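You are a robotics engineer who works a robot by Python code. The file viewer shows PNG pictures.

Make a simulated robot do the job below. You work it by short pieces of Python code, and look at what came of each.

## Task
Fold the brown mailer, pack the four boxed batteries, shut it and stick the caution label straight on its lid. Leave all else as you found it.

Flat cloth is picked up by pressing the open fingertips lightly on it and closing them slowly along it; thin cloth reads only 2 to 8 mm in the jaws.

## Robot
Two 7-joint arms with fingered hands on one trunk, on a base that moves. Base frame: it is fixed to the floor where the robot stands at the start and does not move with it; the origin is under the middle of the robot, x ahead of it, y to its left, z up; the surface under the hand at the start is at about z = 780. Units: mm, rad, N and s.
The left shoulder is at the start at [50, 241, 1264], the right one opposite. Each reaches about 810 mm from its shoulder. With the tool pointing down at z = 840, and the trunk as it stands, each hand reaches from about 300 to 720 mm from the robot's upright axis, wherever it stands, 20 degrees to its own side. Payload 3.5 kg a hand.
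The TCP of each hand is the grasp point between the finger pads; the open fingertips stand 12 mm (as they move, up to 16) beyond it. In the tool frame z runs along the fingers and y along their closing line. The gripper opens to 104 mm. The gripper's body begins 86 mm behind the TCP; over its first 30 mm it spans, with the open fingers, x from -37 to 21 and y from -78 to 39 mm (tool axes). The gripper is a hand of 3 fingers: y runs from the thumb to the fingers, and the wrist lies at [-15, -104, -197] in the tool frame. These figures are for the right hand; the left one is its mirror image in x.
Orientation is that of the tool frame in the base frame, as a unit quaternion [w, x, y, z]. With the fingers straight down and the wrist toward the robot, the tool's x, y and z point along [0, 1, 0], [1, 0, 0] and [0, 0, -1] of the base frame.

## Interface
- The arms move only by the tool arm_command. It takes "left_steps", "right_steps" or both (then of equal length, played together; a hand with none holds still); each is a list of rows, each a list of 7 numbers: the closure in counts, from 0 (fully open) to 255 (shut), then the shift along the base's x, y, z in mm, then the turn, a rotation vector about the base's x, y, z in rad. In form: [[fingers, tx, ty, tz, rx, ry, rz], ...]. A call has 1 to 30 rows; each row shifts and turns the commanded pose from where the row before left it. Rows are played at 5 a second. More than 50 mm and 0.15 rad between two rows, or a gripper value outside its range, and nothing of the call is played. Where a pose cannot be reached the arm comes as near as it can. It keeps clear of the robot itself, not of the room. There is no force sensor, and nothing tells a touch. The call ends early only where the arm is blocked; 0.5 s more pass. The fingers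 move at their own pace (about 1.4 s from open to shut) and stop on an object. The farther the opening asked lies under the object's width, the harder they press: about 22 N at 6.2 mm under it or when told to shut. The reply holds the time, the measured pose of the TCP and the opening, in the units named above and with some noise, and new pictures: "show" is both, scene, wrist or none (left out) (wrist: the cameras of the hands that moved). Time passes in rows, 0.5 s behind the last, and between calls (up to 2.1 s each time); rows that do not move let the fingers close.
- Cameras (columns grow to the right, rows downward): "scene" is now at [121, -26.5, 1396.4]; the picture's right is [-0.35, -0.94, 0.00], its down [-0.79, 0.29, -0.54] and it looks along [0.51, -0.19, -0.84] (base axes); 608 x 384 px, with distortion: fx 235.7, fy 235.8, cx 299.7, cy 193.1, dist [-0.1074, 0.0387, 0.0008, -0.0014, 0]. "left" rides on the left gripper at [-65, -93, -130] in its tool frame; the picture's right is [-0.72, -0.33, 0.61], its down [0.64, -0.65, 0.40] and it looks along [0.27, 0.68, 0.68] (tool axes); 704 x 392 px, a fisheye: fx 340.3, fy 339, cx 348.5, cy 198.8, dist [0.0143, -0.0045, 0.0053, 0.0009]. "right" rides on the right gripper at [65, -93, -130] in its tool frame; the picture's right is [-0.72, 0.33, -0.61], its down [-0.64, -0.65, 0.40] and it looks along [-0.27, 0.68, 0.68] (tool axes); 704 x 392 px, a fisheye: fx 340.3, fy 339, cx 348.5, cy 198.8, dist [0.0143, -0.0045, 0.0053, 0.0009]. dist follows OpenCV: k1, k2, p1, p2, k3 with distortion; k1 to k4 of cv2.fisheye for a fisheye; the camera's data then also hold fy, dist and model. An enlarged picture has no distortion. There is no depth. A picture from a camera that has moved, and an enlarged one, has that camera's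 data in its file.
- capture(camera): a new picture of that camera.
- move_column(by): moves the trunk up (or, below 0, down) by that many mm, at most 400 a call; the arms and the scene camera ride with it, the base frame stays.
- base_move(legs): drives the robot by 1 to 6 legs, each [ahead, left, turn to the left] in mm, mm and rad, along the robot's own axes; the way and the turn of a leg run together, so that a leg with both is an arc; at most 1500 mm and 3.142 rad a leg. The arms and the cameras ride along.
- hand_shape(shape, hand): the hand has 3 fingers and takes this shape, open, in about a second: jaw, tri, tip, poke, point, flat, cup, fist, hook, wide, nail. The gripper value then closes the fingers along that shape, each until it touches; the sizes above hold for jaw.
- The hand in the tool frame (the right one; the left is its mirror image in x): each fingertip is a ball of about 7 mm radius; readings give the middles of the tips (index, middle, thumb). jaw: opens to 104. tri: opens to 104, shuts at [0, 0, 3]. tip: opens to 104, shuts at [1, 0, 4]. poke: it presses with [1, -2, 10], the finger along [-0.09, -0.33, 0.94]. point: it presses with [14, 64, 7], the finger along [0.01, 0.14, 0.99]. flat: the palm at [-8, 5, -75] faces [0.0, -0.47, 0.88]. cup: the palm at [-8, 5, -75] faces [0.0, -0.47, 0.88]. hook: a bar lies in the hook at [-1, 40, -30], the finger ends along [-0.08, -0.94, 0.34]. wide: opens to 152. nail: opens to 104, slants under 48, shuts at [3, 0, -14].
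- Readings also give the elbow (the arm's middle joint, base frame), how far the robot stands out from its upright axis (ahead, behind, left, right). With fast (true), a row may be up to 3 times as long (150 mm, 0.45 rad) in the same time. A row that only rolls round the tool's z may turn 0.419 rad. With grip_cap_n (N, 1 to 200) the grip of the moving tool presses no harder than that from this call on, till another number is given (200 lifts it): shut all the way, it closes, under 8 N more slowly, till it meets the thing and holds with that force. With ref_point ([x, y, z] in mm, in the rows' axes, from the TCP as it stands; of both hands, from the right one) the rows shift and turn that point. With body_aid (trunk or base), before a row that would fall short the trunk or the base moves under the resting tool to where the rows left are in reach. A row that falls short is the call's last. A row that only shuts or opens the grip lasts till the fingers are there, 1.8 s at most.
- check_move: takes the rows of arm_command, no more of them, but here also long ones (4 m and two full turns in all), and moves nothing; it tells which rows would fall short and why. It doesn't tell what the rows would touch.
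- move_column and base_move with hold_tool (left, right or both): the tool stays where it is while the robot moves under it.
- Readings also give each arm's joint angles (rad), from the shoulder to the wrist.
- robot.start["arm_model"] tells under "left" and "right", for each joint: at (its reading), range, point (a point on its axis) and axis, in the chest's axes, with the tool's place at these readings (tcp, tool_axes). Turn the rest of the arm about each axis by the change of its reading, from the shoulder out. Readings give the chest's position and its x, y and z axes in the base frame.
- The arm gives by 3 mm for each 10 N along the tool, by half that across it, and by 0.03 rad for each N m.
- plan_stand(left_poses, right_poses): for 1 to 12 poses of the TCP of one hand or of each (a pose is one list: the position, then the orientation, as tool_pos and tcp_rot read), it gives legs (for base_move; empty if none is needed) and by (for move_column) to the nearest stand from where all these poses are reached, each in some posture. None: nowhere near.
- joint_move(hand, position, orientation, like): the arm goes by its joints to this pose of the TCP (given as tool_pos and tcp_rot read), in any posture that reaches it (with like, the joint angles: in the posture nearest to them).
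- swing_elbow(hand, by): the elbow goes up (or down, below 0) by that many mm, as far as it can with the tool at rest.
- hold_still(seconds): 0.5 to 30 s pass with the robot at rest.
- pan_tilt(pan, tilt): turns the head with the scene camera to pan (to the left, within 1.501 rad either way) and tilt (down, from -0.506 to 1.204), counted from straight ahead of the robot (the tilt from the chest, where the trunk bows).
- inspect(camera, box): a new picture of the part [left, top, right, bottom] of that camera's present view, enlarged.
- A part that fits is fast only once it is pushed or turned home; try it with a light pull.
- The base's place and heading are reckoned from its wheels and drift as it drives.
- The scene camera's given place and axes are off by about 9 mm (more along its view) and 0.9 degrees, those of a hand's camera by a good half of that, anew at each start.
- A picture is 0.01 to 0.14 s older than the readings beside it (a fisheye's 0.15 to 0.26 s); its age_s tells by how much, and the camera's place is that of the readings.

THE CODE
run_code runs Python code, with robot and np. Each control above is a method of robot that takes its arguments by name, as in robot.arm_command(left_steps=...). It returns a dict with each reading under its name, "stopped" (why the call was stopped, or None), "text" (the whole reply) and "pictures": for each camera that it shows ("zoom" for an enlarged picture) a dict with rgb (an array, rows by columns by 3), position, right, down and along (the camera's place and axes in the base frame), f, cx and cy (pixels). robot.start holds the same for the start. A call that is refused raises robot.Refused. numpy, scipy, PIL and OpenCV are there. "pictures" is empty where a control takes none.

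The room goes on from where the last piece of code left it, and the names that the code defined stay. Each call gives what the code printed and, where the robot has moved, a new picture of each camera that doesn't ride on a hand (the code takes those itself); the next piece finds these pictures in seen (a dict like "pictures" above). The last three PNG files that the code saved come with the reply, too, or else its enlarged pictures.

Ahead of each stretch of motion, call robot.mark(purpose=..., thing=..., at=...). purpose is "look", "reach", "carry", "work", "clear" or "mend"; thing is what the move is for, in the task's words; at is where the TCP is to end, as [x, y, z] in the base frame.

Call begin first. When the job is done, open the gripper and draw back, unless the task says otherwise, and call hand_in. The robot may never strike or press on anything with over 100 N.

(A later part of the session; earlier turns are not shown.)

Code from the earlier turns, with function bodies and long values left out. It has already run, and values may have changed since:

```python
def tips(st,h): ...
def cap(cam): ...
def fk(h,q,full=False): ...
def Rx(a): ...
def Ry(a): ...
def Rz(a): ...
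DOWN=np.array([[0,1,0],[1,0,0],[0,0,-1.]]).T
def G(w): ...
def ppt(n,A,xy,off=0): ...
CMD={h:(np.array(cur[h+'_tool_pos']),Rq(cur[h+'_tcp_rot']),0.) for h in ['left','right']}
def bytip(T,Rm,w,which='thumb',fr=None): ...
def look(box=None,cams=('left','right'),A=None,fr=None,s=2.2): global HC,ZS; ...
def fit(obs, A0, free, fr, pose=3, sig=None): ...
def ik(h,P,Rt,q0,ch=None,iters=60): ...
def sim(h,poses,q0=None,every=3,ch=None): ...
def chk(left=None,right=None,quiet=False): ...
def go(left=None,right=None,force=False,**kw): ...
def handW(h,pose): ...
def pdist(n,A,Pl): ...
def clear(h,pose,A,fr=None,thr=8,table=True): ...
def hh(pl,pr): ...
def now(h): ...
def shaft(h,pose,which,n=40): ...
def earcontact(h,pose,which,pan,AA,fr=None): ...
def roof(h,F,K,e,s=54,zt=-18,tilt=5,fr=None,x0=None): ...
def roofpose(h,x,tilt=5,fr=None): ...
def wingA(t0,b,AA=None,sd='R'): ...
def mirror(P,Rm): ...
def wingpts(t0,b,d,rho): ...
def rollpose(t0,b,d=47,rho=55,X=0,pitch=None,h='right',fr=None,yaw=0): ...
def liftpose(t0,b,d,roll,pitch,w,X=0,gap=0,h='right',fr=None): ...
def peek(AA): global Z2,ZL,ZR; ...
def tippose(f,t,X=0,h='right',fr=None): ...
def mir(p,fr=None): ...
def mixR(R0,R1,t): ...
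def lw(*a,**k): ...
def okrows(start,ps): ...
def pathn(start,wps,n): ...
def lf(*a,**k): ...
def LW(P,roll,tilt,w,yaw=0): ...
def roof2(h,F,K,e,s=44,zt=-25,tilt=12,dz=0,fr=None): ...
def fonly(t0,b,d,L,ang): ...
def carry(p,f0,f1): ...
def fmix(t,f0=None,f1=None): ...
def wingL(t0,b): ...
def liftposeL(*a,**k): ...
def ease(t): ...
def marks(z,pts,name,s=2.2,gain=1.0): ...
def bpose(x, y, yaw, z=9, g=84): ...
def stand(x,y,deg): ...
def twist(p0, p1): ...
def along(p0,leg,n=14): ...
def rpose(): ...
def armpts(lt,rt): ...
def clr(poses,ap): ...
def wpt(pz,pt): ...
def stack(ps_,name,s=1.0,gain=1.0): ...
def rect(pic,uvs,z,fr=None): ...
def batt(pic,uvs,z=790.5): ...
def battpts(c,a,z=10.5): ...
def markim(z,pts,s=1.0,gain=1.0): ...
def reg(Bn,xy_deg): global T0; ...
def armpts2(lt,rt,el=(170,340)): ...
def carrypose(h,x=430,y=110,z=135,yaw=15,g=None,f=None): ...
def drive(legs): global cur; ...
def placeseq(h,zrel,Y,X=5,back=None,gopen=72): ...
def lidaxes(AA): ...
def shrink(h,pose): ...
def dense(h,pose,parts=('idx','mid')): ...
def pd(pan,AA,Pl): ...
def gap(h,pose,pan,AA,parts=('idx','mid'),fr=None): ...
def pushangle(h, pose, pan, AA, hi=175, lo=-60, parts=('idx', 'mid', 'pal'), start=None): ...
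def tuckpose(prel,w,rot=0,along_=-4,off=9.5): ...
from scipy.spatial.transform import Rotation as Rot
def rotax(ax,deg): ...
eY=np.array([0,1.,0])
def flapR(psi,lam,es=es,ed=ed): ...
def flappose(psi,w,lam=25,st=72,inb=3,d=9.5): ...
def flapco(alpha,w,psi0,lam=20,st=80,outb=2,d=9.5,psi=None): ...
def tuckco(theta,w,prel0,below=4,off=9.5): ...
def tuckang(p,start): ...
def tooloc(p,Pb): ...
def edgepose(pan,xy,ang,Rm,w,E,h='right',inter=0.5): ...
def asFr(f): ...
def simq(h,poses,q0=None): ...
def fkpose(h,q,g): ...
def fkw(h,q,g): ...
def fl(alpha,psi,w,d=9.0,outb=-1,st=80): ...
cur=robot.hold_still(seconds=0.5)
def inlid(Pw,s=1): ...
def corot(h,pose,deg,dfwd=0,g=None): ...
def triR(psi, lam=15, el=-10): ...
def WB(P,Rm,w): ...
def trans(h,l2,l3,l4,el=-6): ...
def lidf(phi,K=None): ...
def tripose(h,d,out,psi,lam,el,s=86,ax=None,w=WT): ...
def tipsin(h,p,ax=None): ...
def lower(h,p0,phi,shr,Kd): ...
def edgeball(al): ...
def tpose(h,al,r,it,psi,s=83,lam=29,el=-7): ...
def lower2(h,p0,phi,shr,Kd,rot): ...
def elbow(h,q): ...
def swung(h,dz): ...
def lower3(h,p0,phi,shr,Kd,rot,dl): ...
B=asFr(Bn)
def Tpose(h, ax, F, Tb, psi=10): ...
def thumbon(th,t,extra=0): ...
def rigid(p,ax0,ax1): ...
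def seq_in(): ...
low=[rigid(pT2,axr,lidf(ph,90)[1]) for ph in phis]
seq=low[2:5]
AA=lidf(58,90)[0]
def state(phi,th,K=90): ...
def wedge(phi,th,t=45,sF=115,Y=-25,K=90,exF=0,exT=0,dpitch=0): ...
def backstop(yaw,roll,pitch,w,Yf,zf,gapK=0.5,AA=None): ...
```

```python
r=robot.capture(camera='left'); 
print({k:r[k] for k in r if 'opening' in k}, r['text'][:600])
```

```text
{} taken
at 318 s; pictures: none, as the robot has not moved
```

```python
pl=cap('left'); stack([HC['left'],pl],'a.png')
phiH=37
pR0=low[-1]
# right: out, up, turn to pointing down, over the lid
PB,RB=B.l(pR0[0]),B.R.T@pR0[1]
print(PB.round(0),RB.round(2))
for phi,th in [(37,58),(36,70),(34,85),(32,97),(30,103),(26,103),(22,103)]:
    p,w,pit=wedge(phi,th); print(phi,th,B.l(p[0]).round(0),round(w),round(pit))
pW0,w0,pit0=wedge(37,58,exF=6,exT=6)
RW=B.R.T@pW0[1]; PW=B.l(pW0[0]); print(PW,w0,pit0,np.degrees(Rot.from_matrix(RW@RB.T).as_rotvec()))
wps=[WB(PB+[0,-40,8],RB,80),WB(PB+[0,-50,55],mixR(RB,RW,0.25),85),WB(PW+[0,-70,50],mixR(RB,RW,0.6),85),WB(PW+[0,-15,25],mixR(RB,RW,0.92),82),pW0]
pr=pathn(pR0,wps,10); print(len(pr))
q=sim('right',low[5:],every=1); q=sim('right',pr,q0=q,every=1)
AA=state(37,58)
for p in pr: print(B.l(p[0]).round(0),clear('right',p,AA,B,thr=8),hh(mir(pR0),p))
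```

```text
[ -43. -107.  137.] [[ 0.7   0.63  0.34]
 [-0.2  -0.3   0.93]
 [ 0.69 -0.72 -0.09]]
37 58 [-47. -25. 160.] 62 -4
36 70 [-47. -25. 153.] 59 4
34 85 [-47. -25. 143.] 54 15
32 97 [-46. -25. 136.] 50 24
30 103 [-46. -25. 130.] 47 29
26 103 [-50. -25. 121.] 47 33
22 103 [-52. -25. 112.] 47 37
[-46.3868 -25.     164.8017] 67.71890533496223 -4.472483437662995 [-84.5632 -16.9779  56.6654]
13
0 [ 0.42  0.69 -0.52  2.21  0.8  -1.11  2.45] err 0.000 reach 312
1 [ 0.3   0.7  -0.52  2.24  0.66 -0.95  2.4 ] err 0.000 reach 305
2 [ 0.18  0.7  -0.52  2.23  0.53 -0.78  2.35] err 0.000 reach 308
0 [ 0.16  0.86 -0.46  2.25  0.68 -0.7   2.32] err 0.000 reach 304
1 [ 0.28  0.95 -0.49  2.28  0.76 -0.79  2.25] err 0.000 reach 295
2 [ 0.41  0.99 -0.53  2.3   0.84 -0.9   2.17] err 0.000 reach 289
3 [ 0.54  1.   -0.58  2.31  0.91 -1.02  2.07] err 0.000 reach 287
4 [ 0.68  0.96 -0.64  2.31  0.93 -1.16  1.99] err 0.000 reach 286
5 [ 0.81  0.88 -0.71  2.31  0.92 -1.32  1.93] err 0.000 reach 287
6 [ 0.94  0.78 -0.8   2.29  0.89 -1.46  1.87] err 0.000 reach 292
7 [ 1.04  0.68 -0.88  2.26  0.87 -1.58  1.82] err 0.000 reach 300
8 [ 1.13  0.6  -0.96  2.22  0.85 -1.67  1.75] err 0.000 reach 310
9 [ 1.2   0.52 -1.04  2.17  0.82 -1.74  1.68] err 0.000 reach 322
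10 [ 1.26  0.43 -1.13  2.12  0.78 -1.78  1.61] err 0.000 reach 335
11 [ 1.3   0.35 -1.22  2.05  0.75 -1.82  1.54] err 0.000 reach 351
12 [ 1.32  0.27 -1.33  1.97  0.68 -1.82  1.48] err 0.000 reach 369
[ -43. -148.  147.] [] (208, 'thb0', 'thb0')
[ -43. -153.  163.] [] (213, 'thb0', 'thb0')
[ -43. -156.  181.] [] (217, 'thb0', 'thb0')
[ -43. -157.  193.] [] (219, 'thb0', 'thb0')
[ -43. -149.  201.] [] (214, 'thb0', 'thb0')
[ -44. -134.  208.] [] (200, 'thb0', 'thb0')
[ -46. -114.  213.] [] (184, 'thb0', 'thb0')
[-46. -97. 215.] [] (170, 'thb0', 'thb0')
[-47. -83. 213.] [] (158, 'thb0', 'thb0')
[-47. -69. 209.] [] (145, 'thb0', 'thb0')
[-46. -55. 201.] [] (132, 'thb0', 'thb0')
[-46. -40. 190.] [] (119, 'thb0', 'thb0')
[-46. -25. 165.] ['lid-:mid0 5', 'tuck-:thb0 6'] (102, 'thb0', 'thb1')
at 318 s; pictures: a.png
```

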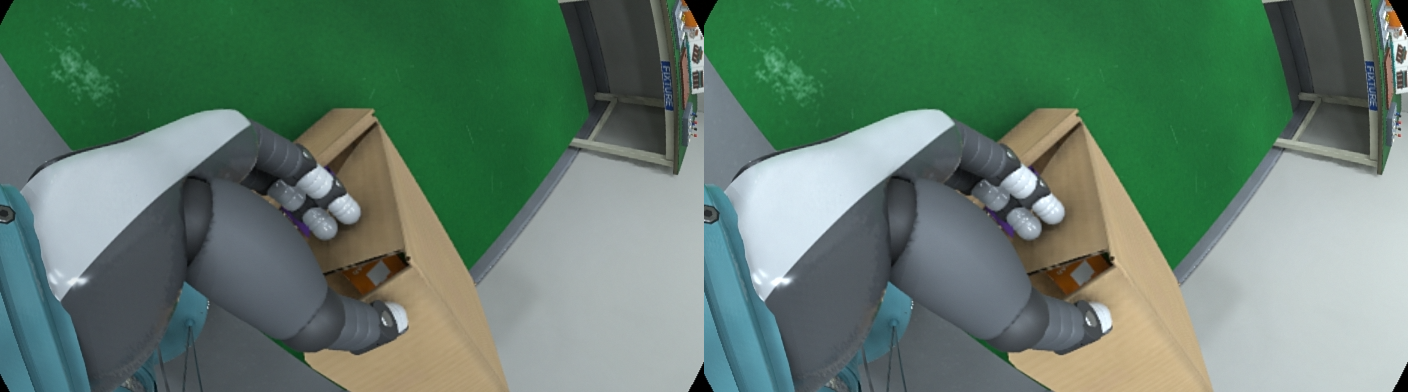

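```python
robot.mark(purpose='work',thing='mailer lid and dust flaps',at=[float(x) for x in low[-1][0]])
seq=low[5:]
go([mir(p) for p in seq],seq)
AA=state(37,58)
look([150,70,450,290],A=AA,fr=B)
```

```text
left B [-44.7 107.3 138. ] err [-1.7  0.4  1.3] rot [ 0.1 -0.1 -0.1] open 54.8 q [ 0.12  0.78 -0.4   2.21  0.72 -0.71  2.2 ]
   tips [[-17.8, 115.4, 117.0], [-30.9, 110.7, 107.3], [-65.8, 94.2, 165.4]]
right B [ -43.  -108.1  137. ] err [ 0.  -1.2  0.3] rot [-0.3  0.5  0.1] open 66.7 q [ 0.19  0.69 -0.52  2.23  0.53 -0.8   2.34]
   tips [[-12.3, -117.8, 111.6], [-23.9, -114.9, 99.6], [-67.4, -92.6, 166.1]]
at 319 s; pictures: scene, a.png, b.png, c.png
```

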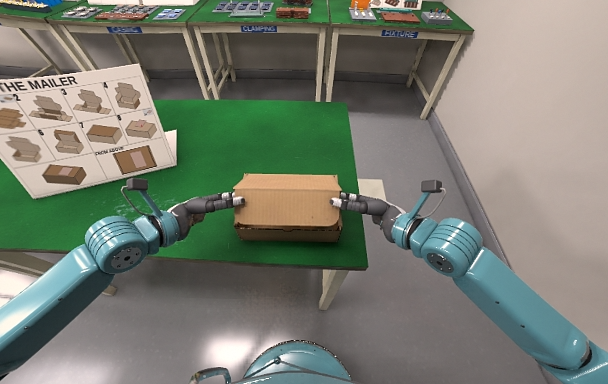

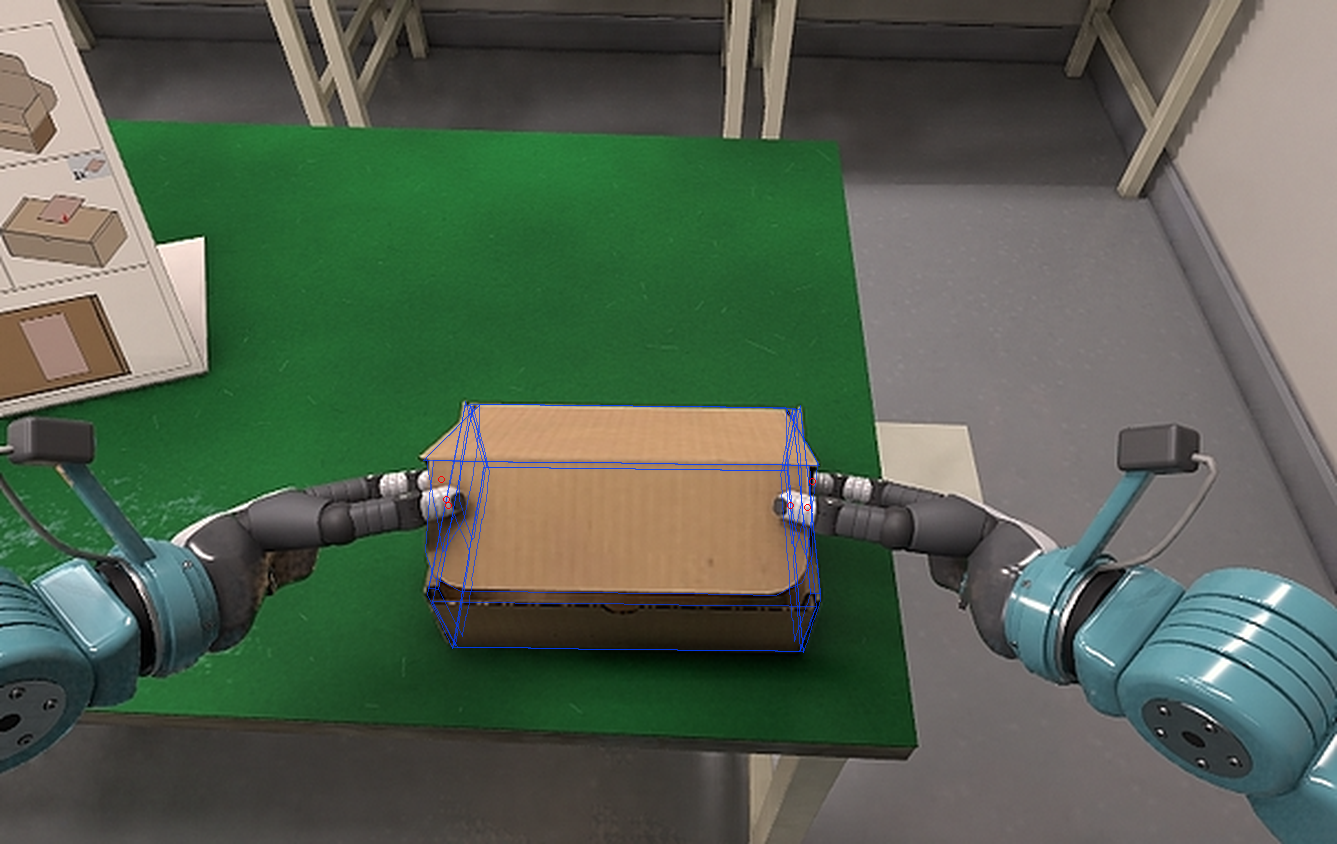

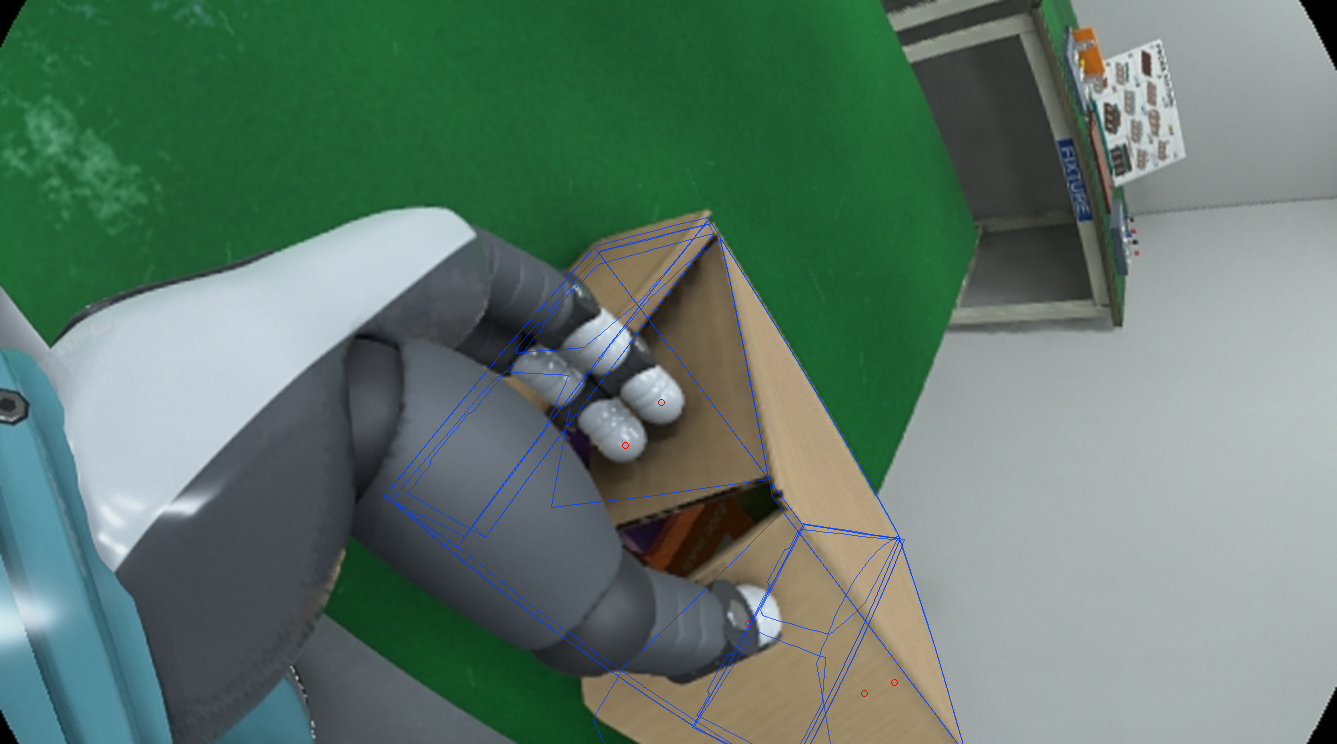

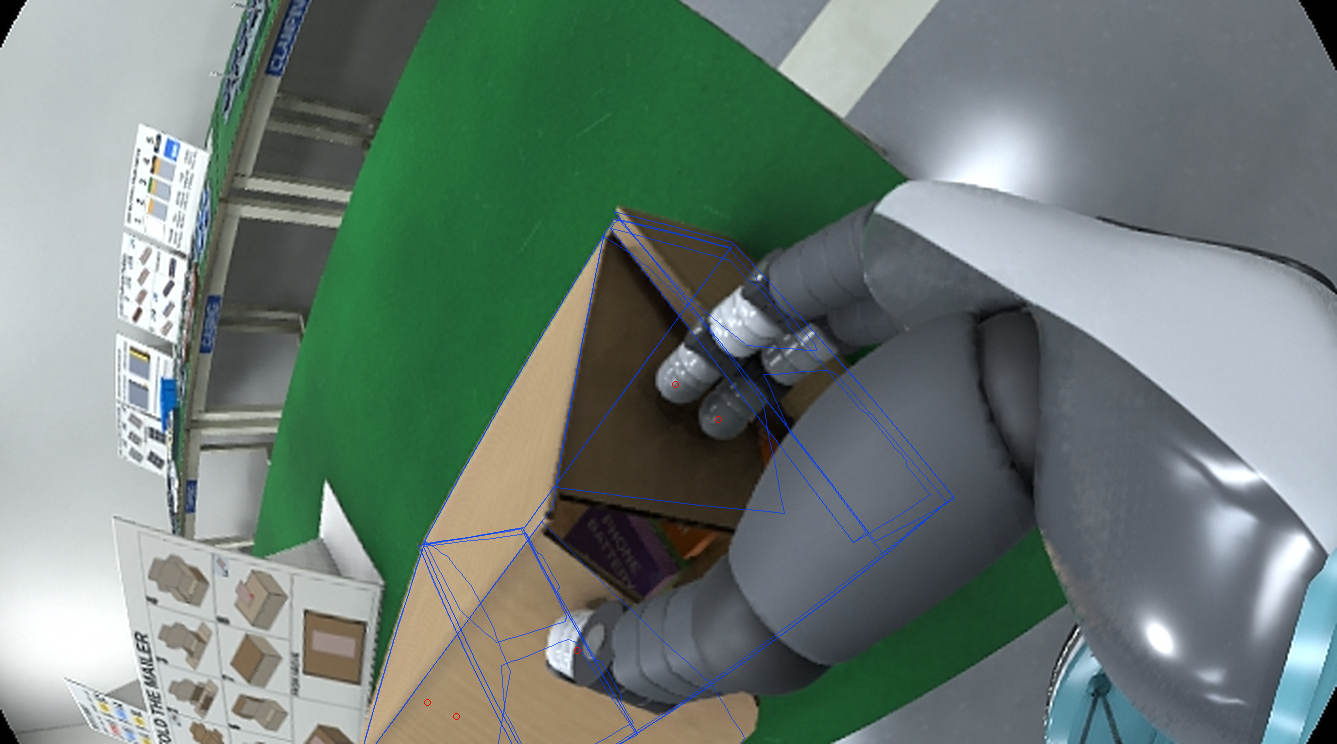

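```python
obs=[(ZS,2.2,'lid',(303.17,110.8),(421,458)),(ZS,2.2,'lid',(303.17,-110.8),(816,464)),
(ZS,2.2,'tuck',(375.73,84.5),(466,591)),(ZS,2.2,'tuck',(375.73,-84.5),(772,595))]
Bn,An=fit(obs,state(37,58),['lid','tuck'],B,pose=0)
phi_now=180-An['K']-An['lid']; th_now=An['tuck']; print(phi_now,th_now)
# left: roll about the thumb tip so the fingers come off the flap
pL=CMD['left']; tb=np.array(tips(cur,'left'))[2]; o_,es_,ed_=lidf(37,90)[1]
def rollL(deg):
    Rr_=Rot.from_rotvec(B.R@ed_*np.radians(deg)).as_matrix()
    return (tb+Rr_@(pL[0]-tb),Rr_@pL[1],pL[2])
for dg in (-6.5,6.5): print(dg,tipsin('left',rollL(dg),(o_,es_,ed_)))
print(tipsin('left',pL,(o_,es_,ed_)))
```

```text
res [3.1 1.3 1.2 1.3]
pose in T [  35.6 -181.3    0. ] yaw 1.0 pitch,roll [0. 0.] {'F': 86.5, 'K': 90.0, 'lid': 53.2, 'dR': 89.0, 'eFR': 90.0, 'eFL': 90.0, 'eKR': 90.0, 'oR': 90.0, 'tR': 90.0, 'iR': 90.0, 'eKL': 90.0, 'oL': 90.0, 'tL': 90.0, 'iL': 90.0, 'dL': 89.0, 'tuck': 65.3}
36.812067769518016 65.31097280869872
-6.5 [[94.9, 27.6, 14.4], [96.7, 44.0, 10.3], [168.9, 17.3, -18.6]]
6.5 [[89.8, 27.6, -2.6], [92.5, 44.0, -6.2], [169.3, 17.3, -18.1]]
[[91.9, 27.6, 6.1], [94.1, 44.0, 2.1], [169.2, 17.3, -18.4]]
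at 319 s; pictures: none, as the robot has not moved
```

```python
YR=-22
def wedge2(phi,th,t=44,w=58,Y=None,K=90,exF=0,exT=0):
    Y=YR if Y is None else Y
    o_,es_,ed_=lidf(phi,K)[1]
    st,dt=thumbon(th,t,exT); L=w+15; df=-8-exF
    sF=st-np.sqrt(L*L-(dt-df)**2)
    Pt=o_+es_*st+ed_*dt+eY*Y; Pf=o_+es_*sF+ed_*df+eY*Y
    y=(Pf-Pt)/L; x=np.array([0,1.,0]); z=np.cross(x,y)
    return bytip(Pt,np.column_stack([x,y,z]),w,fr=B),sF,np.degrees(np.arctan2(y[2],y[0]))
pW,sF,pit=wedge2(36.8,65.3,exF=0.5,exT=1); print(sF,pit,B.l(pW[0]))
RW=B.R.T@pW[1]; PW=B.l(pW[0]); pR0=CMD['right']; PB,RB=B.l(pR0[0]),B.R.T@pR0[1]
wps=[WB(PB+[0,-36,6],RB,75),WB(PB+[0,-46,50],mixR(RB,RW,0.22),72),WB(PW+[0,-72,52],mixR(RB,RW,0.6),62),WB(PW+[0,-14,28],mixR(RB,RW,0.95),58),WB(PW+[0,0,9],RW,58)]
pr=pathn(pR0,wps,10)+[pW]
# keep the jaw changes in steps over 3 mm
gs=[G(76)]*4+[G(67)]*1+[G(58)]*(len(pr)-5)
pr=[(p[0],p[1],g) for p,g in zip(pr,gs)]
AA=state(36.8,65.3)
for p in pr: print(B.l(p[0]).round(0),p[2],clear('right',p,AA,B,thr=8))
pl=[rollL(-5),rollL(-7.5)]
print(clear('left',pl[-1],AA,B,thr=6))
chk(pl,pr)
```

```text
117.75214880062421 0.7643708995250184 [-47.701 -22.    158.097]
[ -43. -145.  146.] 69.0 []
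[ -43. -150.  164.] 69.0 []
[ -43. -153.  182.] 69.0 []
[ -43. -151.  191.] 69.0 []
[ -44. -142.  198.] 91.0 []
[ -45. -127.  204.] 113.0 []
[ -47. -111.  208.] 113.0 []
[-48. -95. 210.] 113.0 []
[-48. -83. 209.] 113.0 []
[-48. -71. 206.] 113.0 []
[-48. -58. 199.] 113.0 []
[-48. -43. 190.] 113.0 []
[-48. -22. 167.] 113.0 ['lid-:mid0 7']
[-48. -22. 158.] 113.0 ['lid-:mid0 -0', 'tuck-:thb0 1']
['tuck-:thb0 3', 'dL-:mid0 3']
14 rows: ['every row is in reach']
at 319 s; pictures: scene
```

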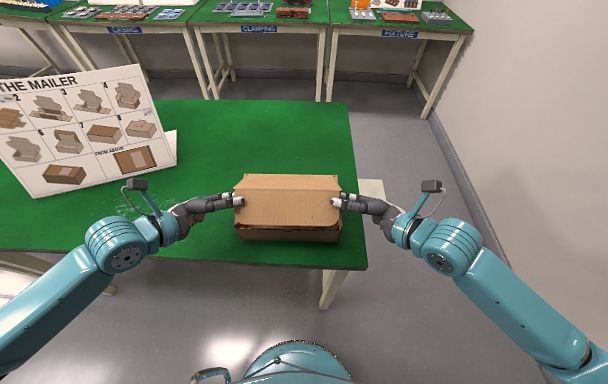

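```python
robot.mark(purpose='reach',thing='mailer lid and tuck flap',at=[float(x) for x in pW[0]])
go(pl,pr)
look([150,70,450,290],A=AA,fr=B)
```

```text
left B [-44.7 111.9 138.4] err [-0.2  0.4  0.5] rot [ 0.1 -0.  -0.1] open 55.7 q [ 0.07  0.7  -0.36  2.29  0.5  -0.88  2.31]
   tips [[-18.9, 124.3, 118.2], [-30.2, 119.3, 107.6], [-65.7, 94.0, 164.6]]
right B [-46.1 -20.9 158.8] err [1.6 1.1 0.7] rot [-0.2 -0.1 -0.5] open 57.7 q [ 1.28  0.25 -1.35  2.01  0.54 -1.85  1.49]
   tips [[-10.5, -15.4, 154.8], [-9.2, -32.8, 155.1], [-82.5, -19.9, 155.7]]
at 323 s; pictures: scene, a.png, b.png, c.png
```

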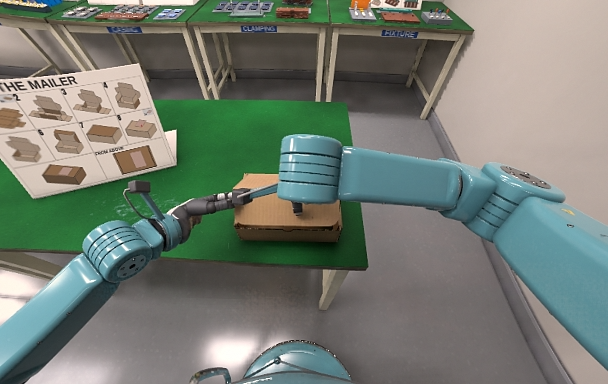

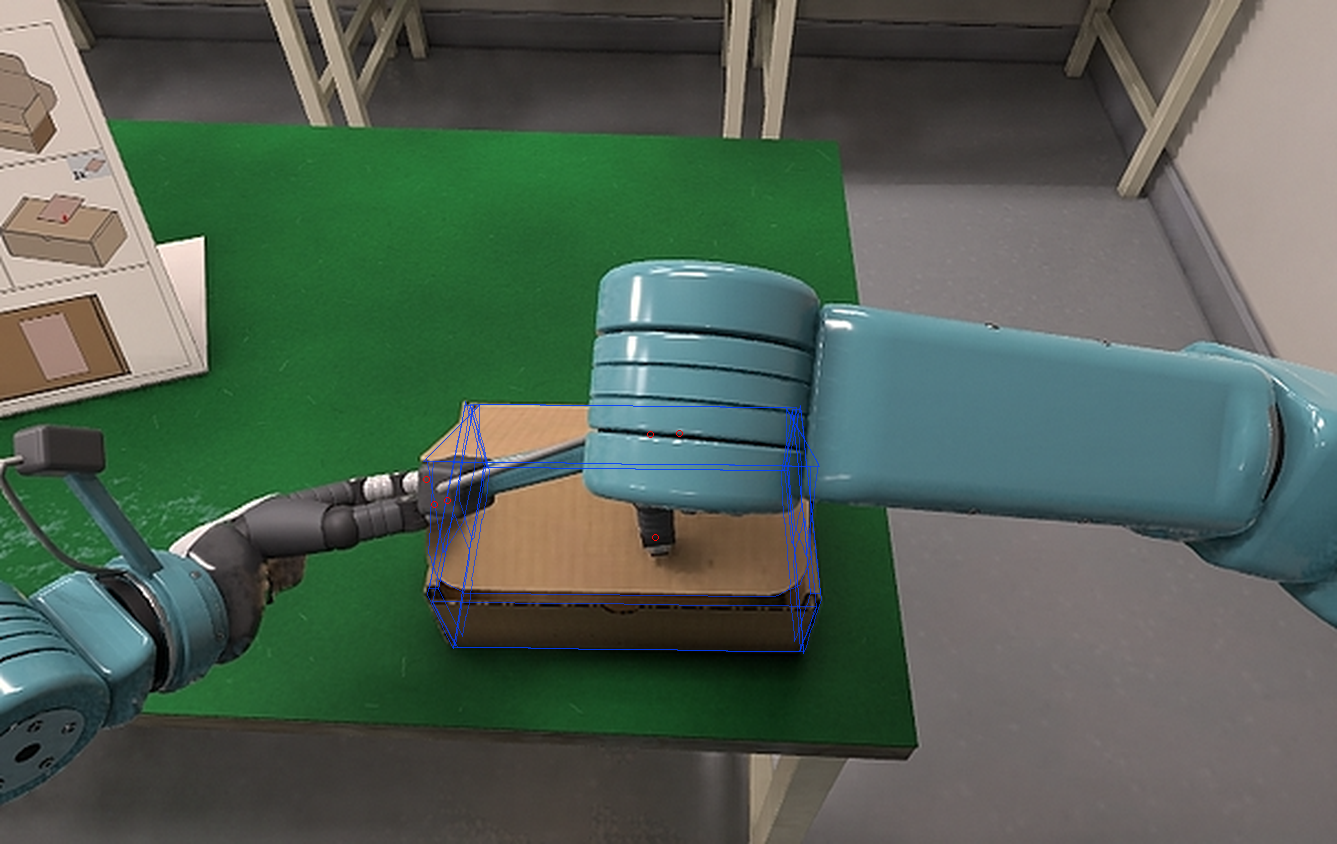

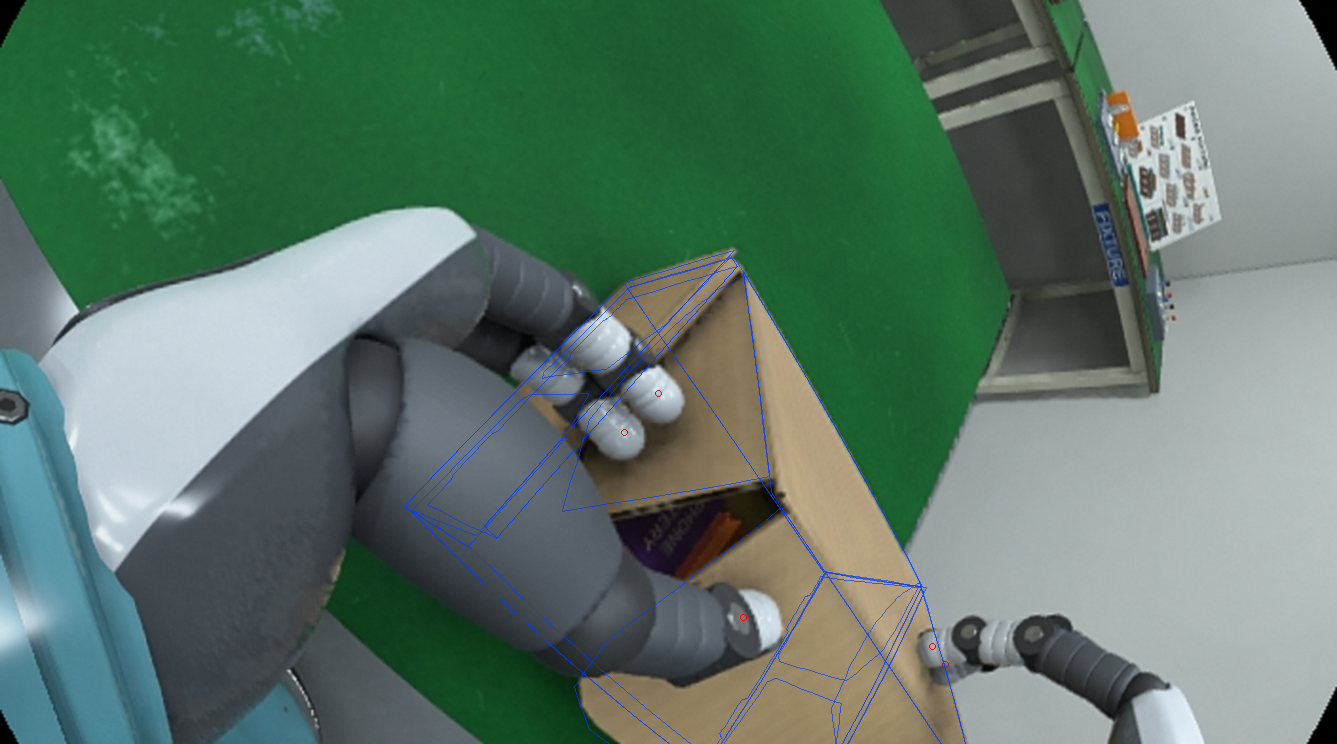

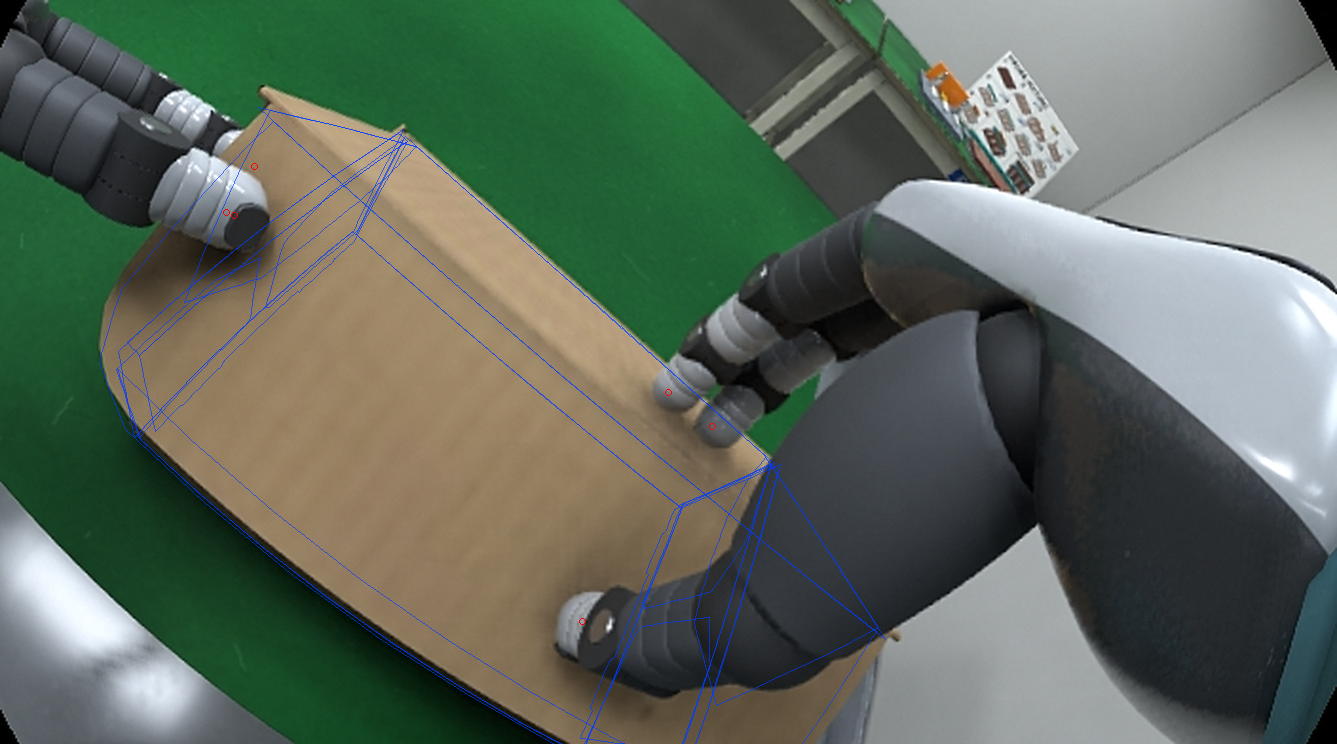

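```python
AA=state(36.8,65.3,89)
best=None
for yaw in [-84,-86,-88]:
    p,X,di,dt=backstop(yaw,14,14,80,-32,60,gapK=1.0,AA=AA); print(yaw,X,round(di,1),round(dt,1),clear('left',p,AA,B,thr=10))
pS,X,di,dt=backstop(-86,14,14,80,-32,60,gapK=1.0,AA=AA)
PS,RS=B.l(pS[0]),B.R.T@pS[1]; pL=CMD['left']; PL_,RL_=B.l(pL[0]),B.R.T@pL[1]
print(PS.round(0),np.degrees(Rot.from_matrix(RS@RL_.T).as_rotvec()).round(0))
def mk(mid=None):
    f=lambda t: mixR(RL_,RS,t)
    wps=[WB(PL_+[0,36,10],RL_,80),WB([-20,175,165],f(0.2),80),WB([50,160,165],f(0.5),80),WB([105,100,135],f(0.8),80),WB(PS+[16,22,32],f(0.97),80),WB(PS+[7,0,2],RS,80)]
    return pathn(pL,wps,8)+[pS]
pl=mk(); print(len(pl))
for p,(q,e) in zip(pl,simq('left',pl)): print(B.l(p[0]).round(0),q.round(2),round(e,3),clear('left',p,AA,B,thr=10),hh(p,CMD['right'])[0])
chk(pl,None)
```

```text
-84 105.5 2.5 0.6 ['K-:thb1 1', 'lid-:thb2 1']
-86 103.5 0.8 1.6 ['K-:idx1 1', 'lid-:idx1 1']
-88 103.5 0.9 4.7 ['K-:idx1 1', 'lid-:idx1 1']
[102.  14.  51.] [  76. -103. -105.]
22
[-43. 150. 149.] [ 0.03  0.85 -0.27  2.29  0.65 -0.77  2.27] 0.0 [] 133
[-38. 161. 156.] [ 0.06  0.96 -0.29  2.24  0.75 -0.65  2.14] 0.0 [] 142
[-32. 169. 161.] [ 0.11  1.05 -0.35  2.19  0.84 -0.52  1.98] 0.0 [] 147
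[-26. 173. 164.] [ 0.21  1.12 -0.46  2.13  0.96 -0.41  1.79] 0.0 [] 153
[-18. 175. 165.] [ 0.36  1.18 -0.61  2.06  1.14 -0.32  1.54] 0.001 [] 161
[ -8. 176. 165.] [ 0.53  1.19 -0.78  1.99  1.43 -0.26  1.16] 0.0 [] 165
[  4. 174. 165.] [ 0.62  1.16 -0.83  1.9   1.71 -0.3   0.75] 0.0 [] 166
[ 17. 172. 165.] [ 0.63  1.08 -0.77  1.82  1.84 -0.4   0.47] 0.001 [] 166
[ 30. 168. 165.] [ 0.67  1.   -0.73  1.73  1.88 -0.51  0.26] 0.0 [] 167
[ 42. 164. 165.] [ 0.71  0.93 -0.71  1.65  1.9  -0.61  0.09] 0.0 [] 168
[ 52. 159. 165.] [ 0.76  0.87 -0.69  1.57  1.91 -0.7  -0.07] 0.0 [] 168
[ 63. 153. 163.] [ 0.82  0.81 -0.69  1.49  1.9  -0.78 -0.23] 0.0 [] 164
[ 74. 145. 160.] [ 0.87  0.74 -0.7   1.4   1.89 -0.86 -0.38] 0.0 [] 159
[ 84. 135. 155.] [ 0.93  0.67 -0.72  1.31  1.87 -0.92 -0.53] 0.0 [] 154
[ 94. 124. 148.] [ 0.98  0.61 -0.74  1.23  1.85 -0.97 -0.67] 0.0 [] 149
[101. 111. 141.] [ 1.02  0.55 -0.76  1.16  1.83 -1.01 -0.81] 0.0 [] 142
[106.  97. 133.] [ 1.05  0.5  -0.78  1.12  1.79 -1.03 -0.93] 0.0 [] 132
[109.  81. 123.] [ 1.08  0.45 -0.81  1.07  1.76 -1.05 -1.05] 0.0 [] 120
[113.  62. 108.] [ 1.1   0.38 -0.85  1.02  1.72 -1.05 -1.18] 0.0 [] 109
[117.  41.  88.] [ 1.11  0.31 -0.88  0.94  1.68 -1.04 -1.32] 0.0 [] 97
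[109.  14.  53.] [ 1.08  0.24 -0.92  0.9   1.63 -0.98 -1.43] 0.0 ['K-:idx1 8', 'lid-:idx1 8'] 80
[102.  14.  51.] [ 1.06  0.27 -0.93  0.96  1.62 -0.97 -1.4 ] 0.0 ['K-:idx1 1', 'lid-:idx1 1'] 74
22 rows: ['every row is in reach']
at 323 s; pictures: scene
```

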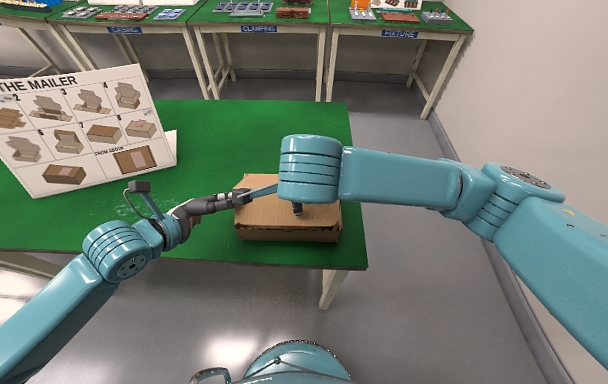

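```python
def backstop2(Rm,w,Yc,zc,gapK=1.0,AA=None):
    X=150.
    while X>60:
        p=WB([X,Yc,zc],Rm,w)
        C,Rr,N=handW('left',p); Cl=B.l(C); d,_=pdist('K',AA,Cl); d2,_=pdist('lid',AA,Cl); d=np.minimum(d,d2)
        if (d-Rr).min()<gapK: break
        X-=max(0.5,(d-Rr).min()-gapK-0.2)
    dd=d-Rr; k=np.argmin(dd)
    return p,X,dd,N[k],Cl[k]
out=[]
q0=np.array(cur['left_joint angles'])
for yaw in [100,90,80,70,60,45]:
  for roll in [20,35,50]:
    for pitch in [0,10,20]:
      for w in [0,50]:
        Rm=Ry(-pitch)@Rx(-roll)@Rz(yaw)@DOWN
        p,X,dd,nm,c=backstop2(Rm,w,-25,48,AA=AA)
        ps=pathn(pL,[WB([0,150,170],mixR(RL_,Rm,0.4),w),p],8)
        qs=simq('left',ps); q,e=qs[-1]
        if e<0.01 and max(x[1] for x in qs)<0.02:
            out.append((np.degrees(Rot.from_matrix(Rm@RL_.T).magnitude()),yaw,roll,pitch,w,X,nm,c.round(0),round(dd[:20].min(),1),round(dd[20:33].min(),1),q.round(2),hh(p,CMD['right'])[0]))
for o_ in sorted(out,key=lambda x:x[0])[:40]: print(round(o_[0]),*o_[1:])
```

```text
30 70 50 20 0 121.78301064357699 palmB0 [91. 56. 90.] 17.4 8.9 [ 0.89  0.14 -0.86  1.26  0.45 -1.11  2.03] 21
30 70 50 20 50 121.78301064357699 palmB0 [91. 56. 90.] 17.4 6.0 [ 0.89  0.14 -0.87  1.26  0.45 -1.11  2.04] 21
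30 80 50 20 0 123.45614212489505 palmB0 [90. 55. 91.] 13.4 14.9 [ 0.94  0.1  -0.85  1.18  0.52 -1.2   2.12] 24
30 80 50 20 50 123.45614212489505 palmB0 [90. 55. 91.] 13.4 13.6 [ 0.94  0.11 -0.85  1.18  0.53 -1.2   2.12] 24
33 60 50 20 0 126.72783814424876 wrist0 [ 40.  55. 155.] 28.0 8.1 [ 0.86  0.16 -0.86  1.27  0.39 -0.99  1.92] 26
33 60 50 20 50 126.72783814424876 wrist0 [ 40.  55. 155.] 28.0 4.6 [ 0.86  0.16 -0.87  1.27  0.4  -0.99  1.92] 26
33 90 50 20 0 123.6239808455179 palmB0 [95. 55. 78.] 7.9 19.4 [ 0.99  0.07 -0.83  1.09  0.6  -1.27  2.2 ] 32
33 90 50 20 50 123.6239808455179 palmB0 [95. 55. 78.] 7.9 20.1 [ 0.99  0.07 -0.83  1.09  0.6  -1.27  2.2 ] 32
35 70 50 10 0 109.02932202219196 palmB0 [95. 58. 81.] 8.8 4.9 [ 0.97  0.13 -0.88  1.19  0.62 -1.24  2.02] 30
35 70 50 10 50 109.02932202219196 palmB0 [95. 58. 81.] 8.8 1.2 [ 0.97  0.13 -0.88  1.19  0.62 -1.24  2.02] 30
35 60 50 10 0 109.37565232618225 thb1 [ 90. -11.  85.] 14.9 1.0 [ 0.92  0.17 -0.89  1.26  0.56 -1.14  1.92] 29
35 60 50 10 50 114.1023714665078 thb1 [ 91. -33.  78.] 19.6 0.7 [ 0.94  0.16 -0.89  1.23  0.57 -1.13  1.91] 31
37 80 50 10 0 113.34398046330597 palmB0 [94. 57. 82.] 7.3 12.9 [ 1.03  0.07 -0.86  1.06  0.69 -1.31  2.09] 39
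37 80 50 10 50 113.34398046330597 palmB0 [94. 57. 82.] 7.3 11.5 [ 1.03  0.08 -0.86  1.06  0.69 -1.31  2.09] 39
39 60 50 0 0 102.23139401948359 thb1 [ 91. -18.  79.] 10.1 0.7 [ 1.01  0.13 -0.9   1.13  0.73 -1.25  1.88] 42
39 60 50 0 50 107.90187054336346 thb1 [ 90. -33.  82.] 17.9 0.6 [ 1.02  0.12 -0.9   1.09  0.74 -1.24  1.86] 45
39 100 50 20 0 127.86102792456347 palmB0 [95. 53. 79.] 6.8 27.8 [ 1.06  0.01 -0.81  0.94  0.68 -1.32  2.26] 47
39 100 50 20 50 127.86102792456347 palmB0 [95. 53. 79.] 6.8 30.1 [ 1.06  0.02 -0.81  0.94  0.68 -1.32  2.26] 47
40 45 50 10 0 115.3836643612805 thb1 [92. -8. 81.] 28.6 0.7 [ 0.87  0.21 -0.89  1.29  0.51 -0.96  1.73] 39
40 45 50 10 50 122.63278454290611 thb1 [ 91. -21.  80.] 36.5 0.8 [ 0.89  0.2  -0.89  1.25  0.53 -0.94  1.71] 40
40 45 50 0 0 107.55071977414539 thb1 [90. -8. 85.] 18.6 0.6 [ 0.95  0.19 -0.9   1.21  0.69 -1.09  1.7 ] 45
40 45 50 0 50 115.74701553750899 thb1 [ 90. -29.  77.] 34.4 0.5 [ 0.98  0.17 -0.91  1.16  0.7  -1.07  1.68] 48
41 70 50 0 0 102.46894361455301 palmB0 [94. 58. 83.] 6.6 4.5 [ 1.06  0.08 -0.88  1.03  0.78 -1.34  1.97] 47
41 70 50 0 50 102.46894361455301 palmB0 [94. 58. 83.] 6.6 1.4 [ 1.06  0.08 -0.89  1.03  0.78 -1.34  1.97] 47
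41 80 35 20 0 112.07836311196282 palmB0 [81. 44. 97.] 0.9 4.8 [ 0.98  0.01 -0.94  1.17  0.31 -1.43  2.27] -26
41 80 35 20 50 112.07836311196282 palmB0 [81. 44. 97.] 0.9 3.1 [ 0.98  0.02 -0.94  1.17  0.31 -1.43  2.27] -26
41 45 50 20 0 150.0 wristE [ 11.  85. 184.] 59.1 19.5 [ 0.86  0.16 -0.87  1.17  0.38 -0.75  1.7 ] 41
41 45 50 20 50 150.0 wristE [ 11.  85. 184.] 59.1 17.0 [ 0.86  0.16 -0.87  1.17  0.38 -0.75  1.69] 41
42 70 35 20 0 112.56559340851996 thb1 [ 90. -23.  86.] 5.6 0.9 [ 0.94  0.06 -0.96  1.25  0.24 -1.36  2.17] -34
42 70 35 20 50 116.38981603791841 thb1 [ 91. -37.  83.] 8.6 0.9 [ 0.95  0.05 -0.96  1.23  0.25 -1.35  2.16] -31
42 90 50 10 0 117.36723202434827 palmB0 [94. 55. 83.] 5.8 20.9 [ 1.09  0.01 -0.84  0.9   0.75 -1.36  2.15] 53
42 90 50 10 50 117.36723202434827 palmB0 [94. 55. 83.] 5.8 21.7 [ 1.09  0.01 -0.84  0.9   0.75 -1.36  2.15] 53
43 90 35 20 0 117.98611516331556 midE [85. 45. 88.] 0.8 14.2 [ 1.04 -0.04 -0.91  1.04  0.39 -1.46  2.35] -6
43 90 35 20 50 117.98611516331556 midE [85. 45. 88.] 0.8 14.8 [ 1.04 -0.04 -0.91  1.04  0.39 -1.46  2.35] -6
45 60 35 20 0 117.14833102700987 thb1 [ 91. -22.  84.] 14.8 0.8 [ 0.91  0.09 -0.97  1.29  0.18 -1.26  2.06] -28
45 60 35 20 50 121.95743501845644 thb1 [ 91. -35.  79.] 19.1 1.0 [ 0.92  0.08 -0.97  1.27  0.18 -1.25  2.05] -28
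45 80 50 0 0 106.40246465996745 palmB0 [93. 57. 84.] 4.9 12.2 [ 1.13  0.01 -0.87  0.85  0.83 -1.39  2.02] 60
45 80 50 0 50 106.40246465996745 palmB0 [93. 57. 84.] 4.9 11.2 [ 1.13  0.01 -0.87  0.85  0.83 -1.39  2.02] 60
46 70 35 10 0 104.30648372765933 thb1 [ 91. -27.  79.] 4.6 0.7 [ 1.04  0.03 -0.97  1.14  0.44 -1.44  2.12] -11
46 70 35 10 50 108.20544958624893 thb1 [ 91. -44.  77.] 9.5 0.7 [ 1.05  0.02 -0.97  1.11  0.44 -1.43  2.11] -8
at 323 s; pictures: none, as the robot has not moved
```

```python
wL=104*(1-pL[2]/255)
for yaw,roll,pitch,Yc,zc in [(68,52,3,-8,50),(70,52,3,-8,50),(70,55,3,-10,50),(72,55,0,-10,50)]:
    Rm=Ry(-pitch)@Rx(-roll)@Rz(yaw)@DOWN
    p,X,dd,nm,c=backstop2(Rm,wL,Yc,zc,gapK=0.5,AA=AA)
    print(yaw,roll,pitch,round(X),nm,c.round(0),'fing %.1f thb %.1f palm %.1f rest %.1f'%(dd[:20].min(),dd[20:33].min(),dd[33:45].min(),dd[45:].min()),clear('left',p,AA,B,thr=12),hh(p,CMD['right']),[hh(p,wedge2(ph,th)[0])[0] for ph,th in [(34,85),(30,103),(22,103)]])
RS=Ry(-3)@Rx(-54)@Rz(70)@DOWN
pS,X,dd,nm,c=backstop2(RS,wL,-9,50,gapK=0.5,AA=AA); PS=B.l(pS[0])
f=lambda t: mixR(RL_,RS,t)
wps=[WB(PL_+[0,38,10],RL_,wL),WB([10,172,150],f(0.25),wL),WB([85,140,125],f(0.6),wL),WB(PS+[24,60,30],f(0.9),wL),WB(PS+[8,4,2],RS,wL)]
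pl=pathn(pL,wps,8)+[pS]
for p,(q,e) in zip(pl,simq('left',pl)): print(B.l(p[0]).round(0),q.round(2),round(e,3),clear('left',p,AA,B,thr=12),hh(p,CMD['right'])[0])
chk(pl,None)
```

```text
68 52 3 106 thb0 [ 88. -29.  82.] fing 9.6 thb 0.4 palm 2.7 rest 33.2 ['K-:thb0 0', 'lid-:thb0 0', 'TABLE:mid0 8'] (60, 'wristE', 'idxE') [65, 66, 75]
70 52 3 104 palmB0 [94. 76. 82.] fing 7.1 thb 0.5 palm 0.5 rest 34.4 ['K-:palmB0 0', 'lid-:palmB0 0', 'TABLE:mid0 8'] (60, 'wristE', 'idxE') [66, 65, 75]
70 55 3 105 palmB0 [88. 75. 92.] fing 8.2 thb 1.5 palm 0.2 rest 31.5 ['K-:palmB0 0', 'lid-:palmB0 0', 'TABLE:mid0 7'] (67, 'wrist0', 'idx2') [70, 69, 78]
72 55 0 103 palmB0 [94. 75. 78.] fing 6.5 thb 3.1 palm 0.2 rest 38.2 ['K-:palmB0 0', 'lid-:palmB0 0', 'TABLE:mid0 7'] (72, 'wrist0', 'idx2') [75, 74, 83]
[-43. 152. 148.] [ 0.04  0.85 -0.27  2.29  0.66 -0.81  2.29] 0.0 [] 137
[  1. 170. 150.] [ 0.32  0.91 -0.39  2.12  0.9  -0.91  2.19] 0.0 [] 146
[ 44. 167. 144.] [ 0.58  0.82 -0.52  1.91  1.   -1.05  2.07] 0.0 [] 145
[ 82. 143. 127.] [ 0.78  0.67 -0.64  1.68  1.   -1.17  1.98] 0.0 [] 138
[104. 112. 110.] [ 0.89  0.54 -0.72  1.5   0.97 -1.23  1.94] 0.0 [] 128
[122.  72.  91.] [ 0.99  0.39 -0.79  1.29  0.93 -1.25  1.9 ] 0.0 [] 123
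[128.  34.  71.] [ 1.05  0.26 -0.84  1.12  0.9  -1.25  1.88] 0.0 [] 115
[112.  -5.  52.] [ 1.04  0.17 -0.89  1.08  0.86 -1.25  1.93] 0.0 ['K-:palmB0 7', 'lid-:palmB0 7', 'TABLE:mid0 9'] 73
[104.  -9.  50.] [ 1.02  0.18 -0.9   1.13  0.84 -1.25  1.96] 0.001 ['K-:palmB0 0', 'lid-:palmB0 0', 'TABLE:mid0 7'] 65
9 rows: ['every row is in reach']
at 323 s; pictures: scene
```

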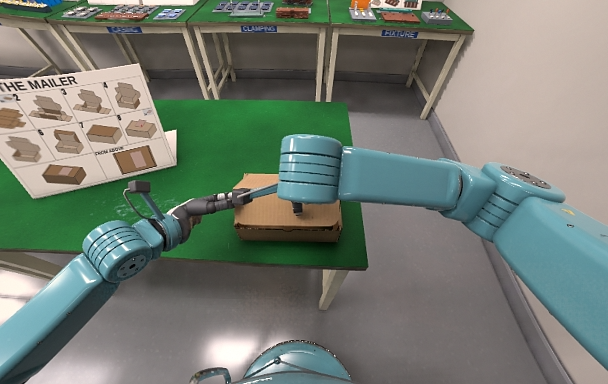

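```python
wS=38
for yaw in (66,68,70):
    RS=Ry(-2)@Rx(-54)@Rz(yaw)@DOWN
    pS,X,dd,nm,c=backstop2(RS,wS,-12,44,gapK=0.5,AA=AA)
    print(yaw,round(X),nm,c.round(0),'fing %.1f thb %.1f palm %.1f'%(dd[:20].min(),dd[20:33].min(),dd[33:45].min()),dd[20:28].round(1),clear('left',pS,AA,B,thr=12))
RS=Ry(-2)@Rx(-54)@Rz(68)@DOWN
pS,X,dd,nm,c=backstop2(RS,wS,-12,44,gapK=1.5,AA=AA); PS=B.l(pS[0])
f=lambda t: mixR(RL_,RS,t)
wps=[WB(PL_+[0,38,10],RL_,wL),WB([10,172,150],f(0.25),wL),WB([85,140,125],f(0.6),wS),WB(PS+[24,60,30],f(0.9),wS),WB(PS+[9,4,2],RS,wS)]
pl=pathn(pL,wps,8)+[pS]
pl=[(p[0],p[1],pL[2] if i<2 else G(wS)) for i,p in enumerate(pl)]
for p in pl: print(B.l(p[0]).round(0),clear('left',p,AA,B,thr=12))
```

```text
66 108 palmB0 [93. 73. 87.] fing 13.9 thb 3.6 palm 0.3 [ 8.8  7.2  5.6  4.1  3.6  6.  10.3 12.4] ['K-:palmB0 0', 'lid-:palmB0 0', 'TABLE:mid0 12']
68 108 palmB0 [93. 73. 87.] fing 13.0 thb 5.0 palm 0.4 [ 9.9  8.4  6.9  5.4  5.   7.3 11.5 13.5] ['K-:palmB0 0', 'lid-:palmB0 0', 'TABLE:mid0 12']
70 109 palmB0 [93. 73. 87.] fing 12.2 thb 6.4 palm 0.4 [11.1  9.6  8.2  6.7  6.4  8.6 12.6 14.6] ['K-:palmB0 0', 'lid-:palmB0 0', 'TABLE:mid0 12']
[-42. 152. 148.] []
[  3. 170. 150.] []
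[ 47. 166. 143.] []
[ 84. 141. 126.] []
[108. 109. 107.] []
[127.  71.  86.] []
[134.  32.  66.] []
[118.  -8.  46.] ['K-:palmB0 10', 'lid-:palmB0 10']
[109. -12.  44.] ['K-:palmB0 1', 'lid-:palmB0 1', 'TABLE:mid0 12']
at 323 s; pictures: none, as the robot has not moved
```

```python
RS=Ry(-2)@Rx(-54)@Rz(60)@DOWN
pS,X,dd,nm,c=backstop2(RS,wS,-16,44,gapK=2.0,AA=AA); PS=B.l(pS[0])
print(round(X),nm,c.round(0),'fing %.1f thb %.1f palm %.1f rest %.1f'%(dd[:20].min(),dd[20:33].min(),dd[33:45].min(),dd[45:].min()))
f=lambda t: mixR(RL_,RS,t)
wps=[WB(PL_+[0,38,10],RL_,wL),WB([10,172,150],f(0.25),wL),WB([85,140,125],f(0.6),wS),WB(PS+[24,60,30],f(0.9),wS),WB(PS+[9,4,2],RS,wS)]
pl=pathn(pL,wps,8)+[pS]
pl=[(p[0],p[1],pL[2] if i<2 else G(wS)) for i,p in enumerate(pl)]
bad=[(i,clear('left',p,AA,B,thr=6)) for i,p in enumerate(pl[:-1]) if clear('left',p,AA,B,thr=6)]
print(bad,min(hh(p,CMD['right'])[0] for p in pl))
assert not bad
robot.mark(purpose='reach',thing='back wall of the mailer, to steady it',at=[float(x) for x in pS[0]])
go(pl,None)
look([150,70,450,290],A=AA,fr=B)
```

```text
110 thb1 [ 92. -11.  82.] fing 19.0 thb 1.9 palm 2.8 rest 22.4
[] 60
left B [110.  -16.4  44.6] err [ 0.5 -0.4  0.6] rot [-0.2 -0.1  0. ] open 38.4 q [ 0.98  0.18 -0.88  1.13  0.78 -1.15  1.83]
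   tips [[128.8, -7.8, 27.1], [114.1, -2.5, 21.0], [95.8, -32.6, 61.0]]
right B [-46.2 -21.2 159. ] err [1.5 0.8 0.9] rot [-0.1 -0.1 -0.5] open 58.4 q [ 1.28  0.25 -1.35  2.01  0.54 -1.85  1.49]
   tips [[-10.6, -15.7, 155.0], [-10.0, -32.2, 155.8], [-82.5, -20.2, 156.0]]
at 325 s; pictures: scene, a.png, b.png, c.png
```

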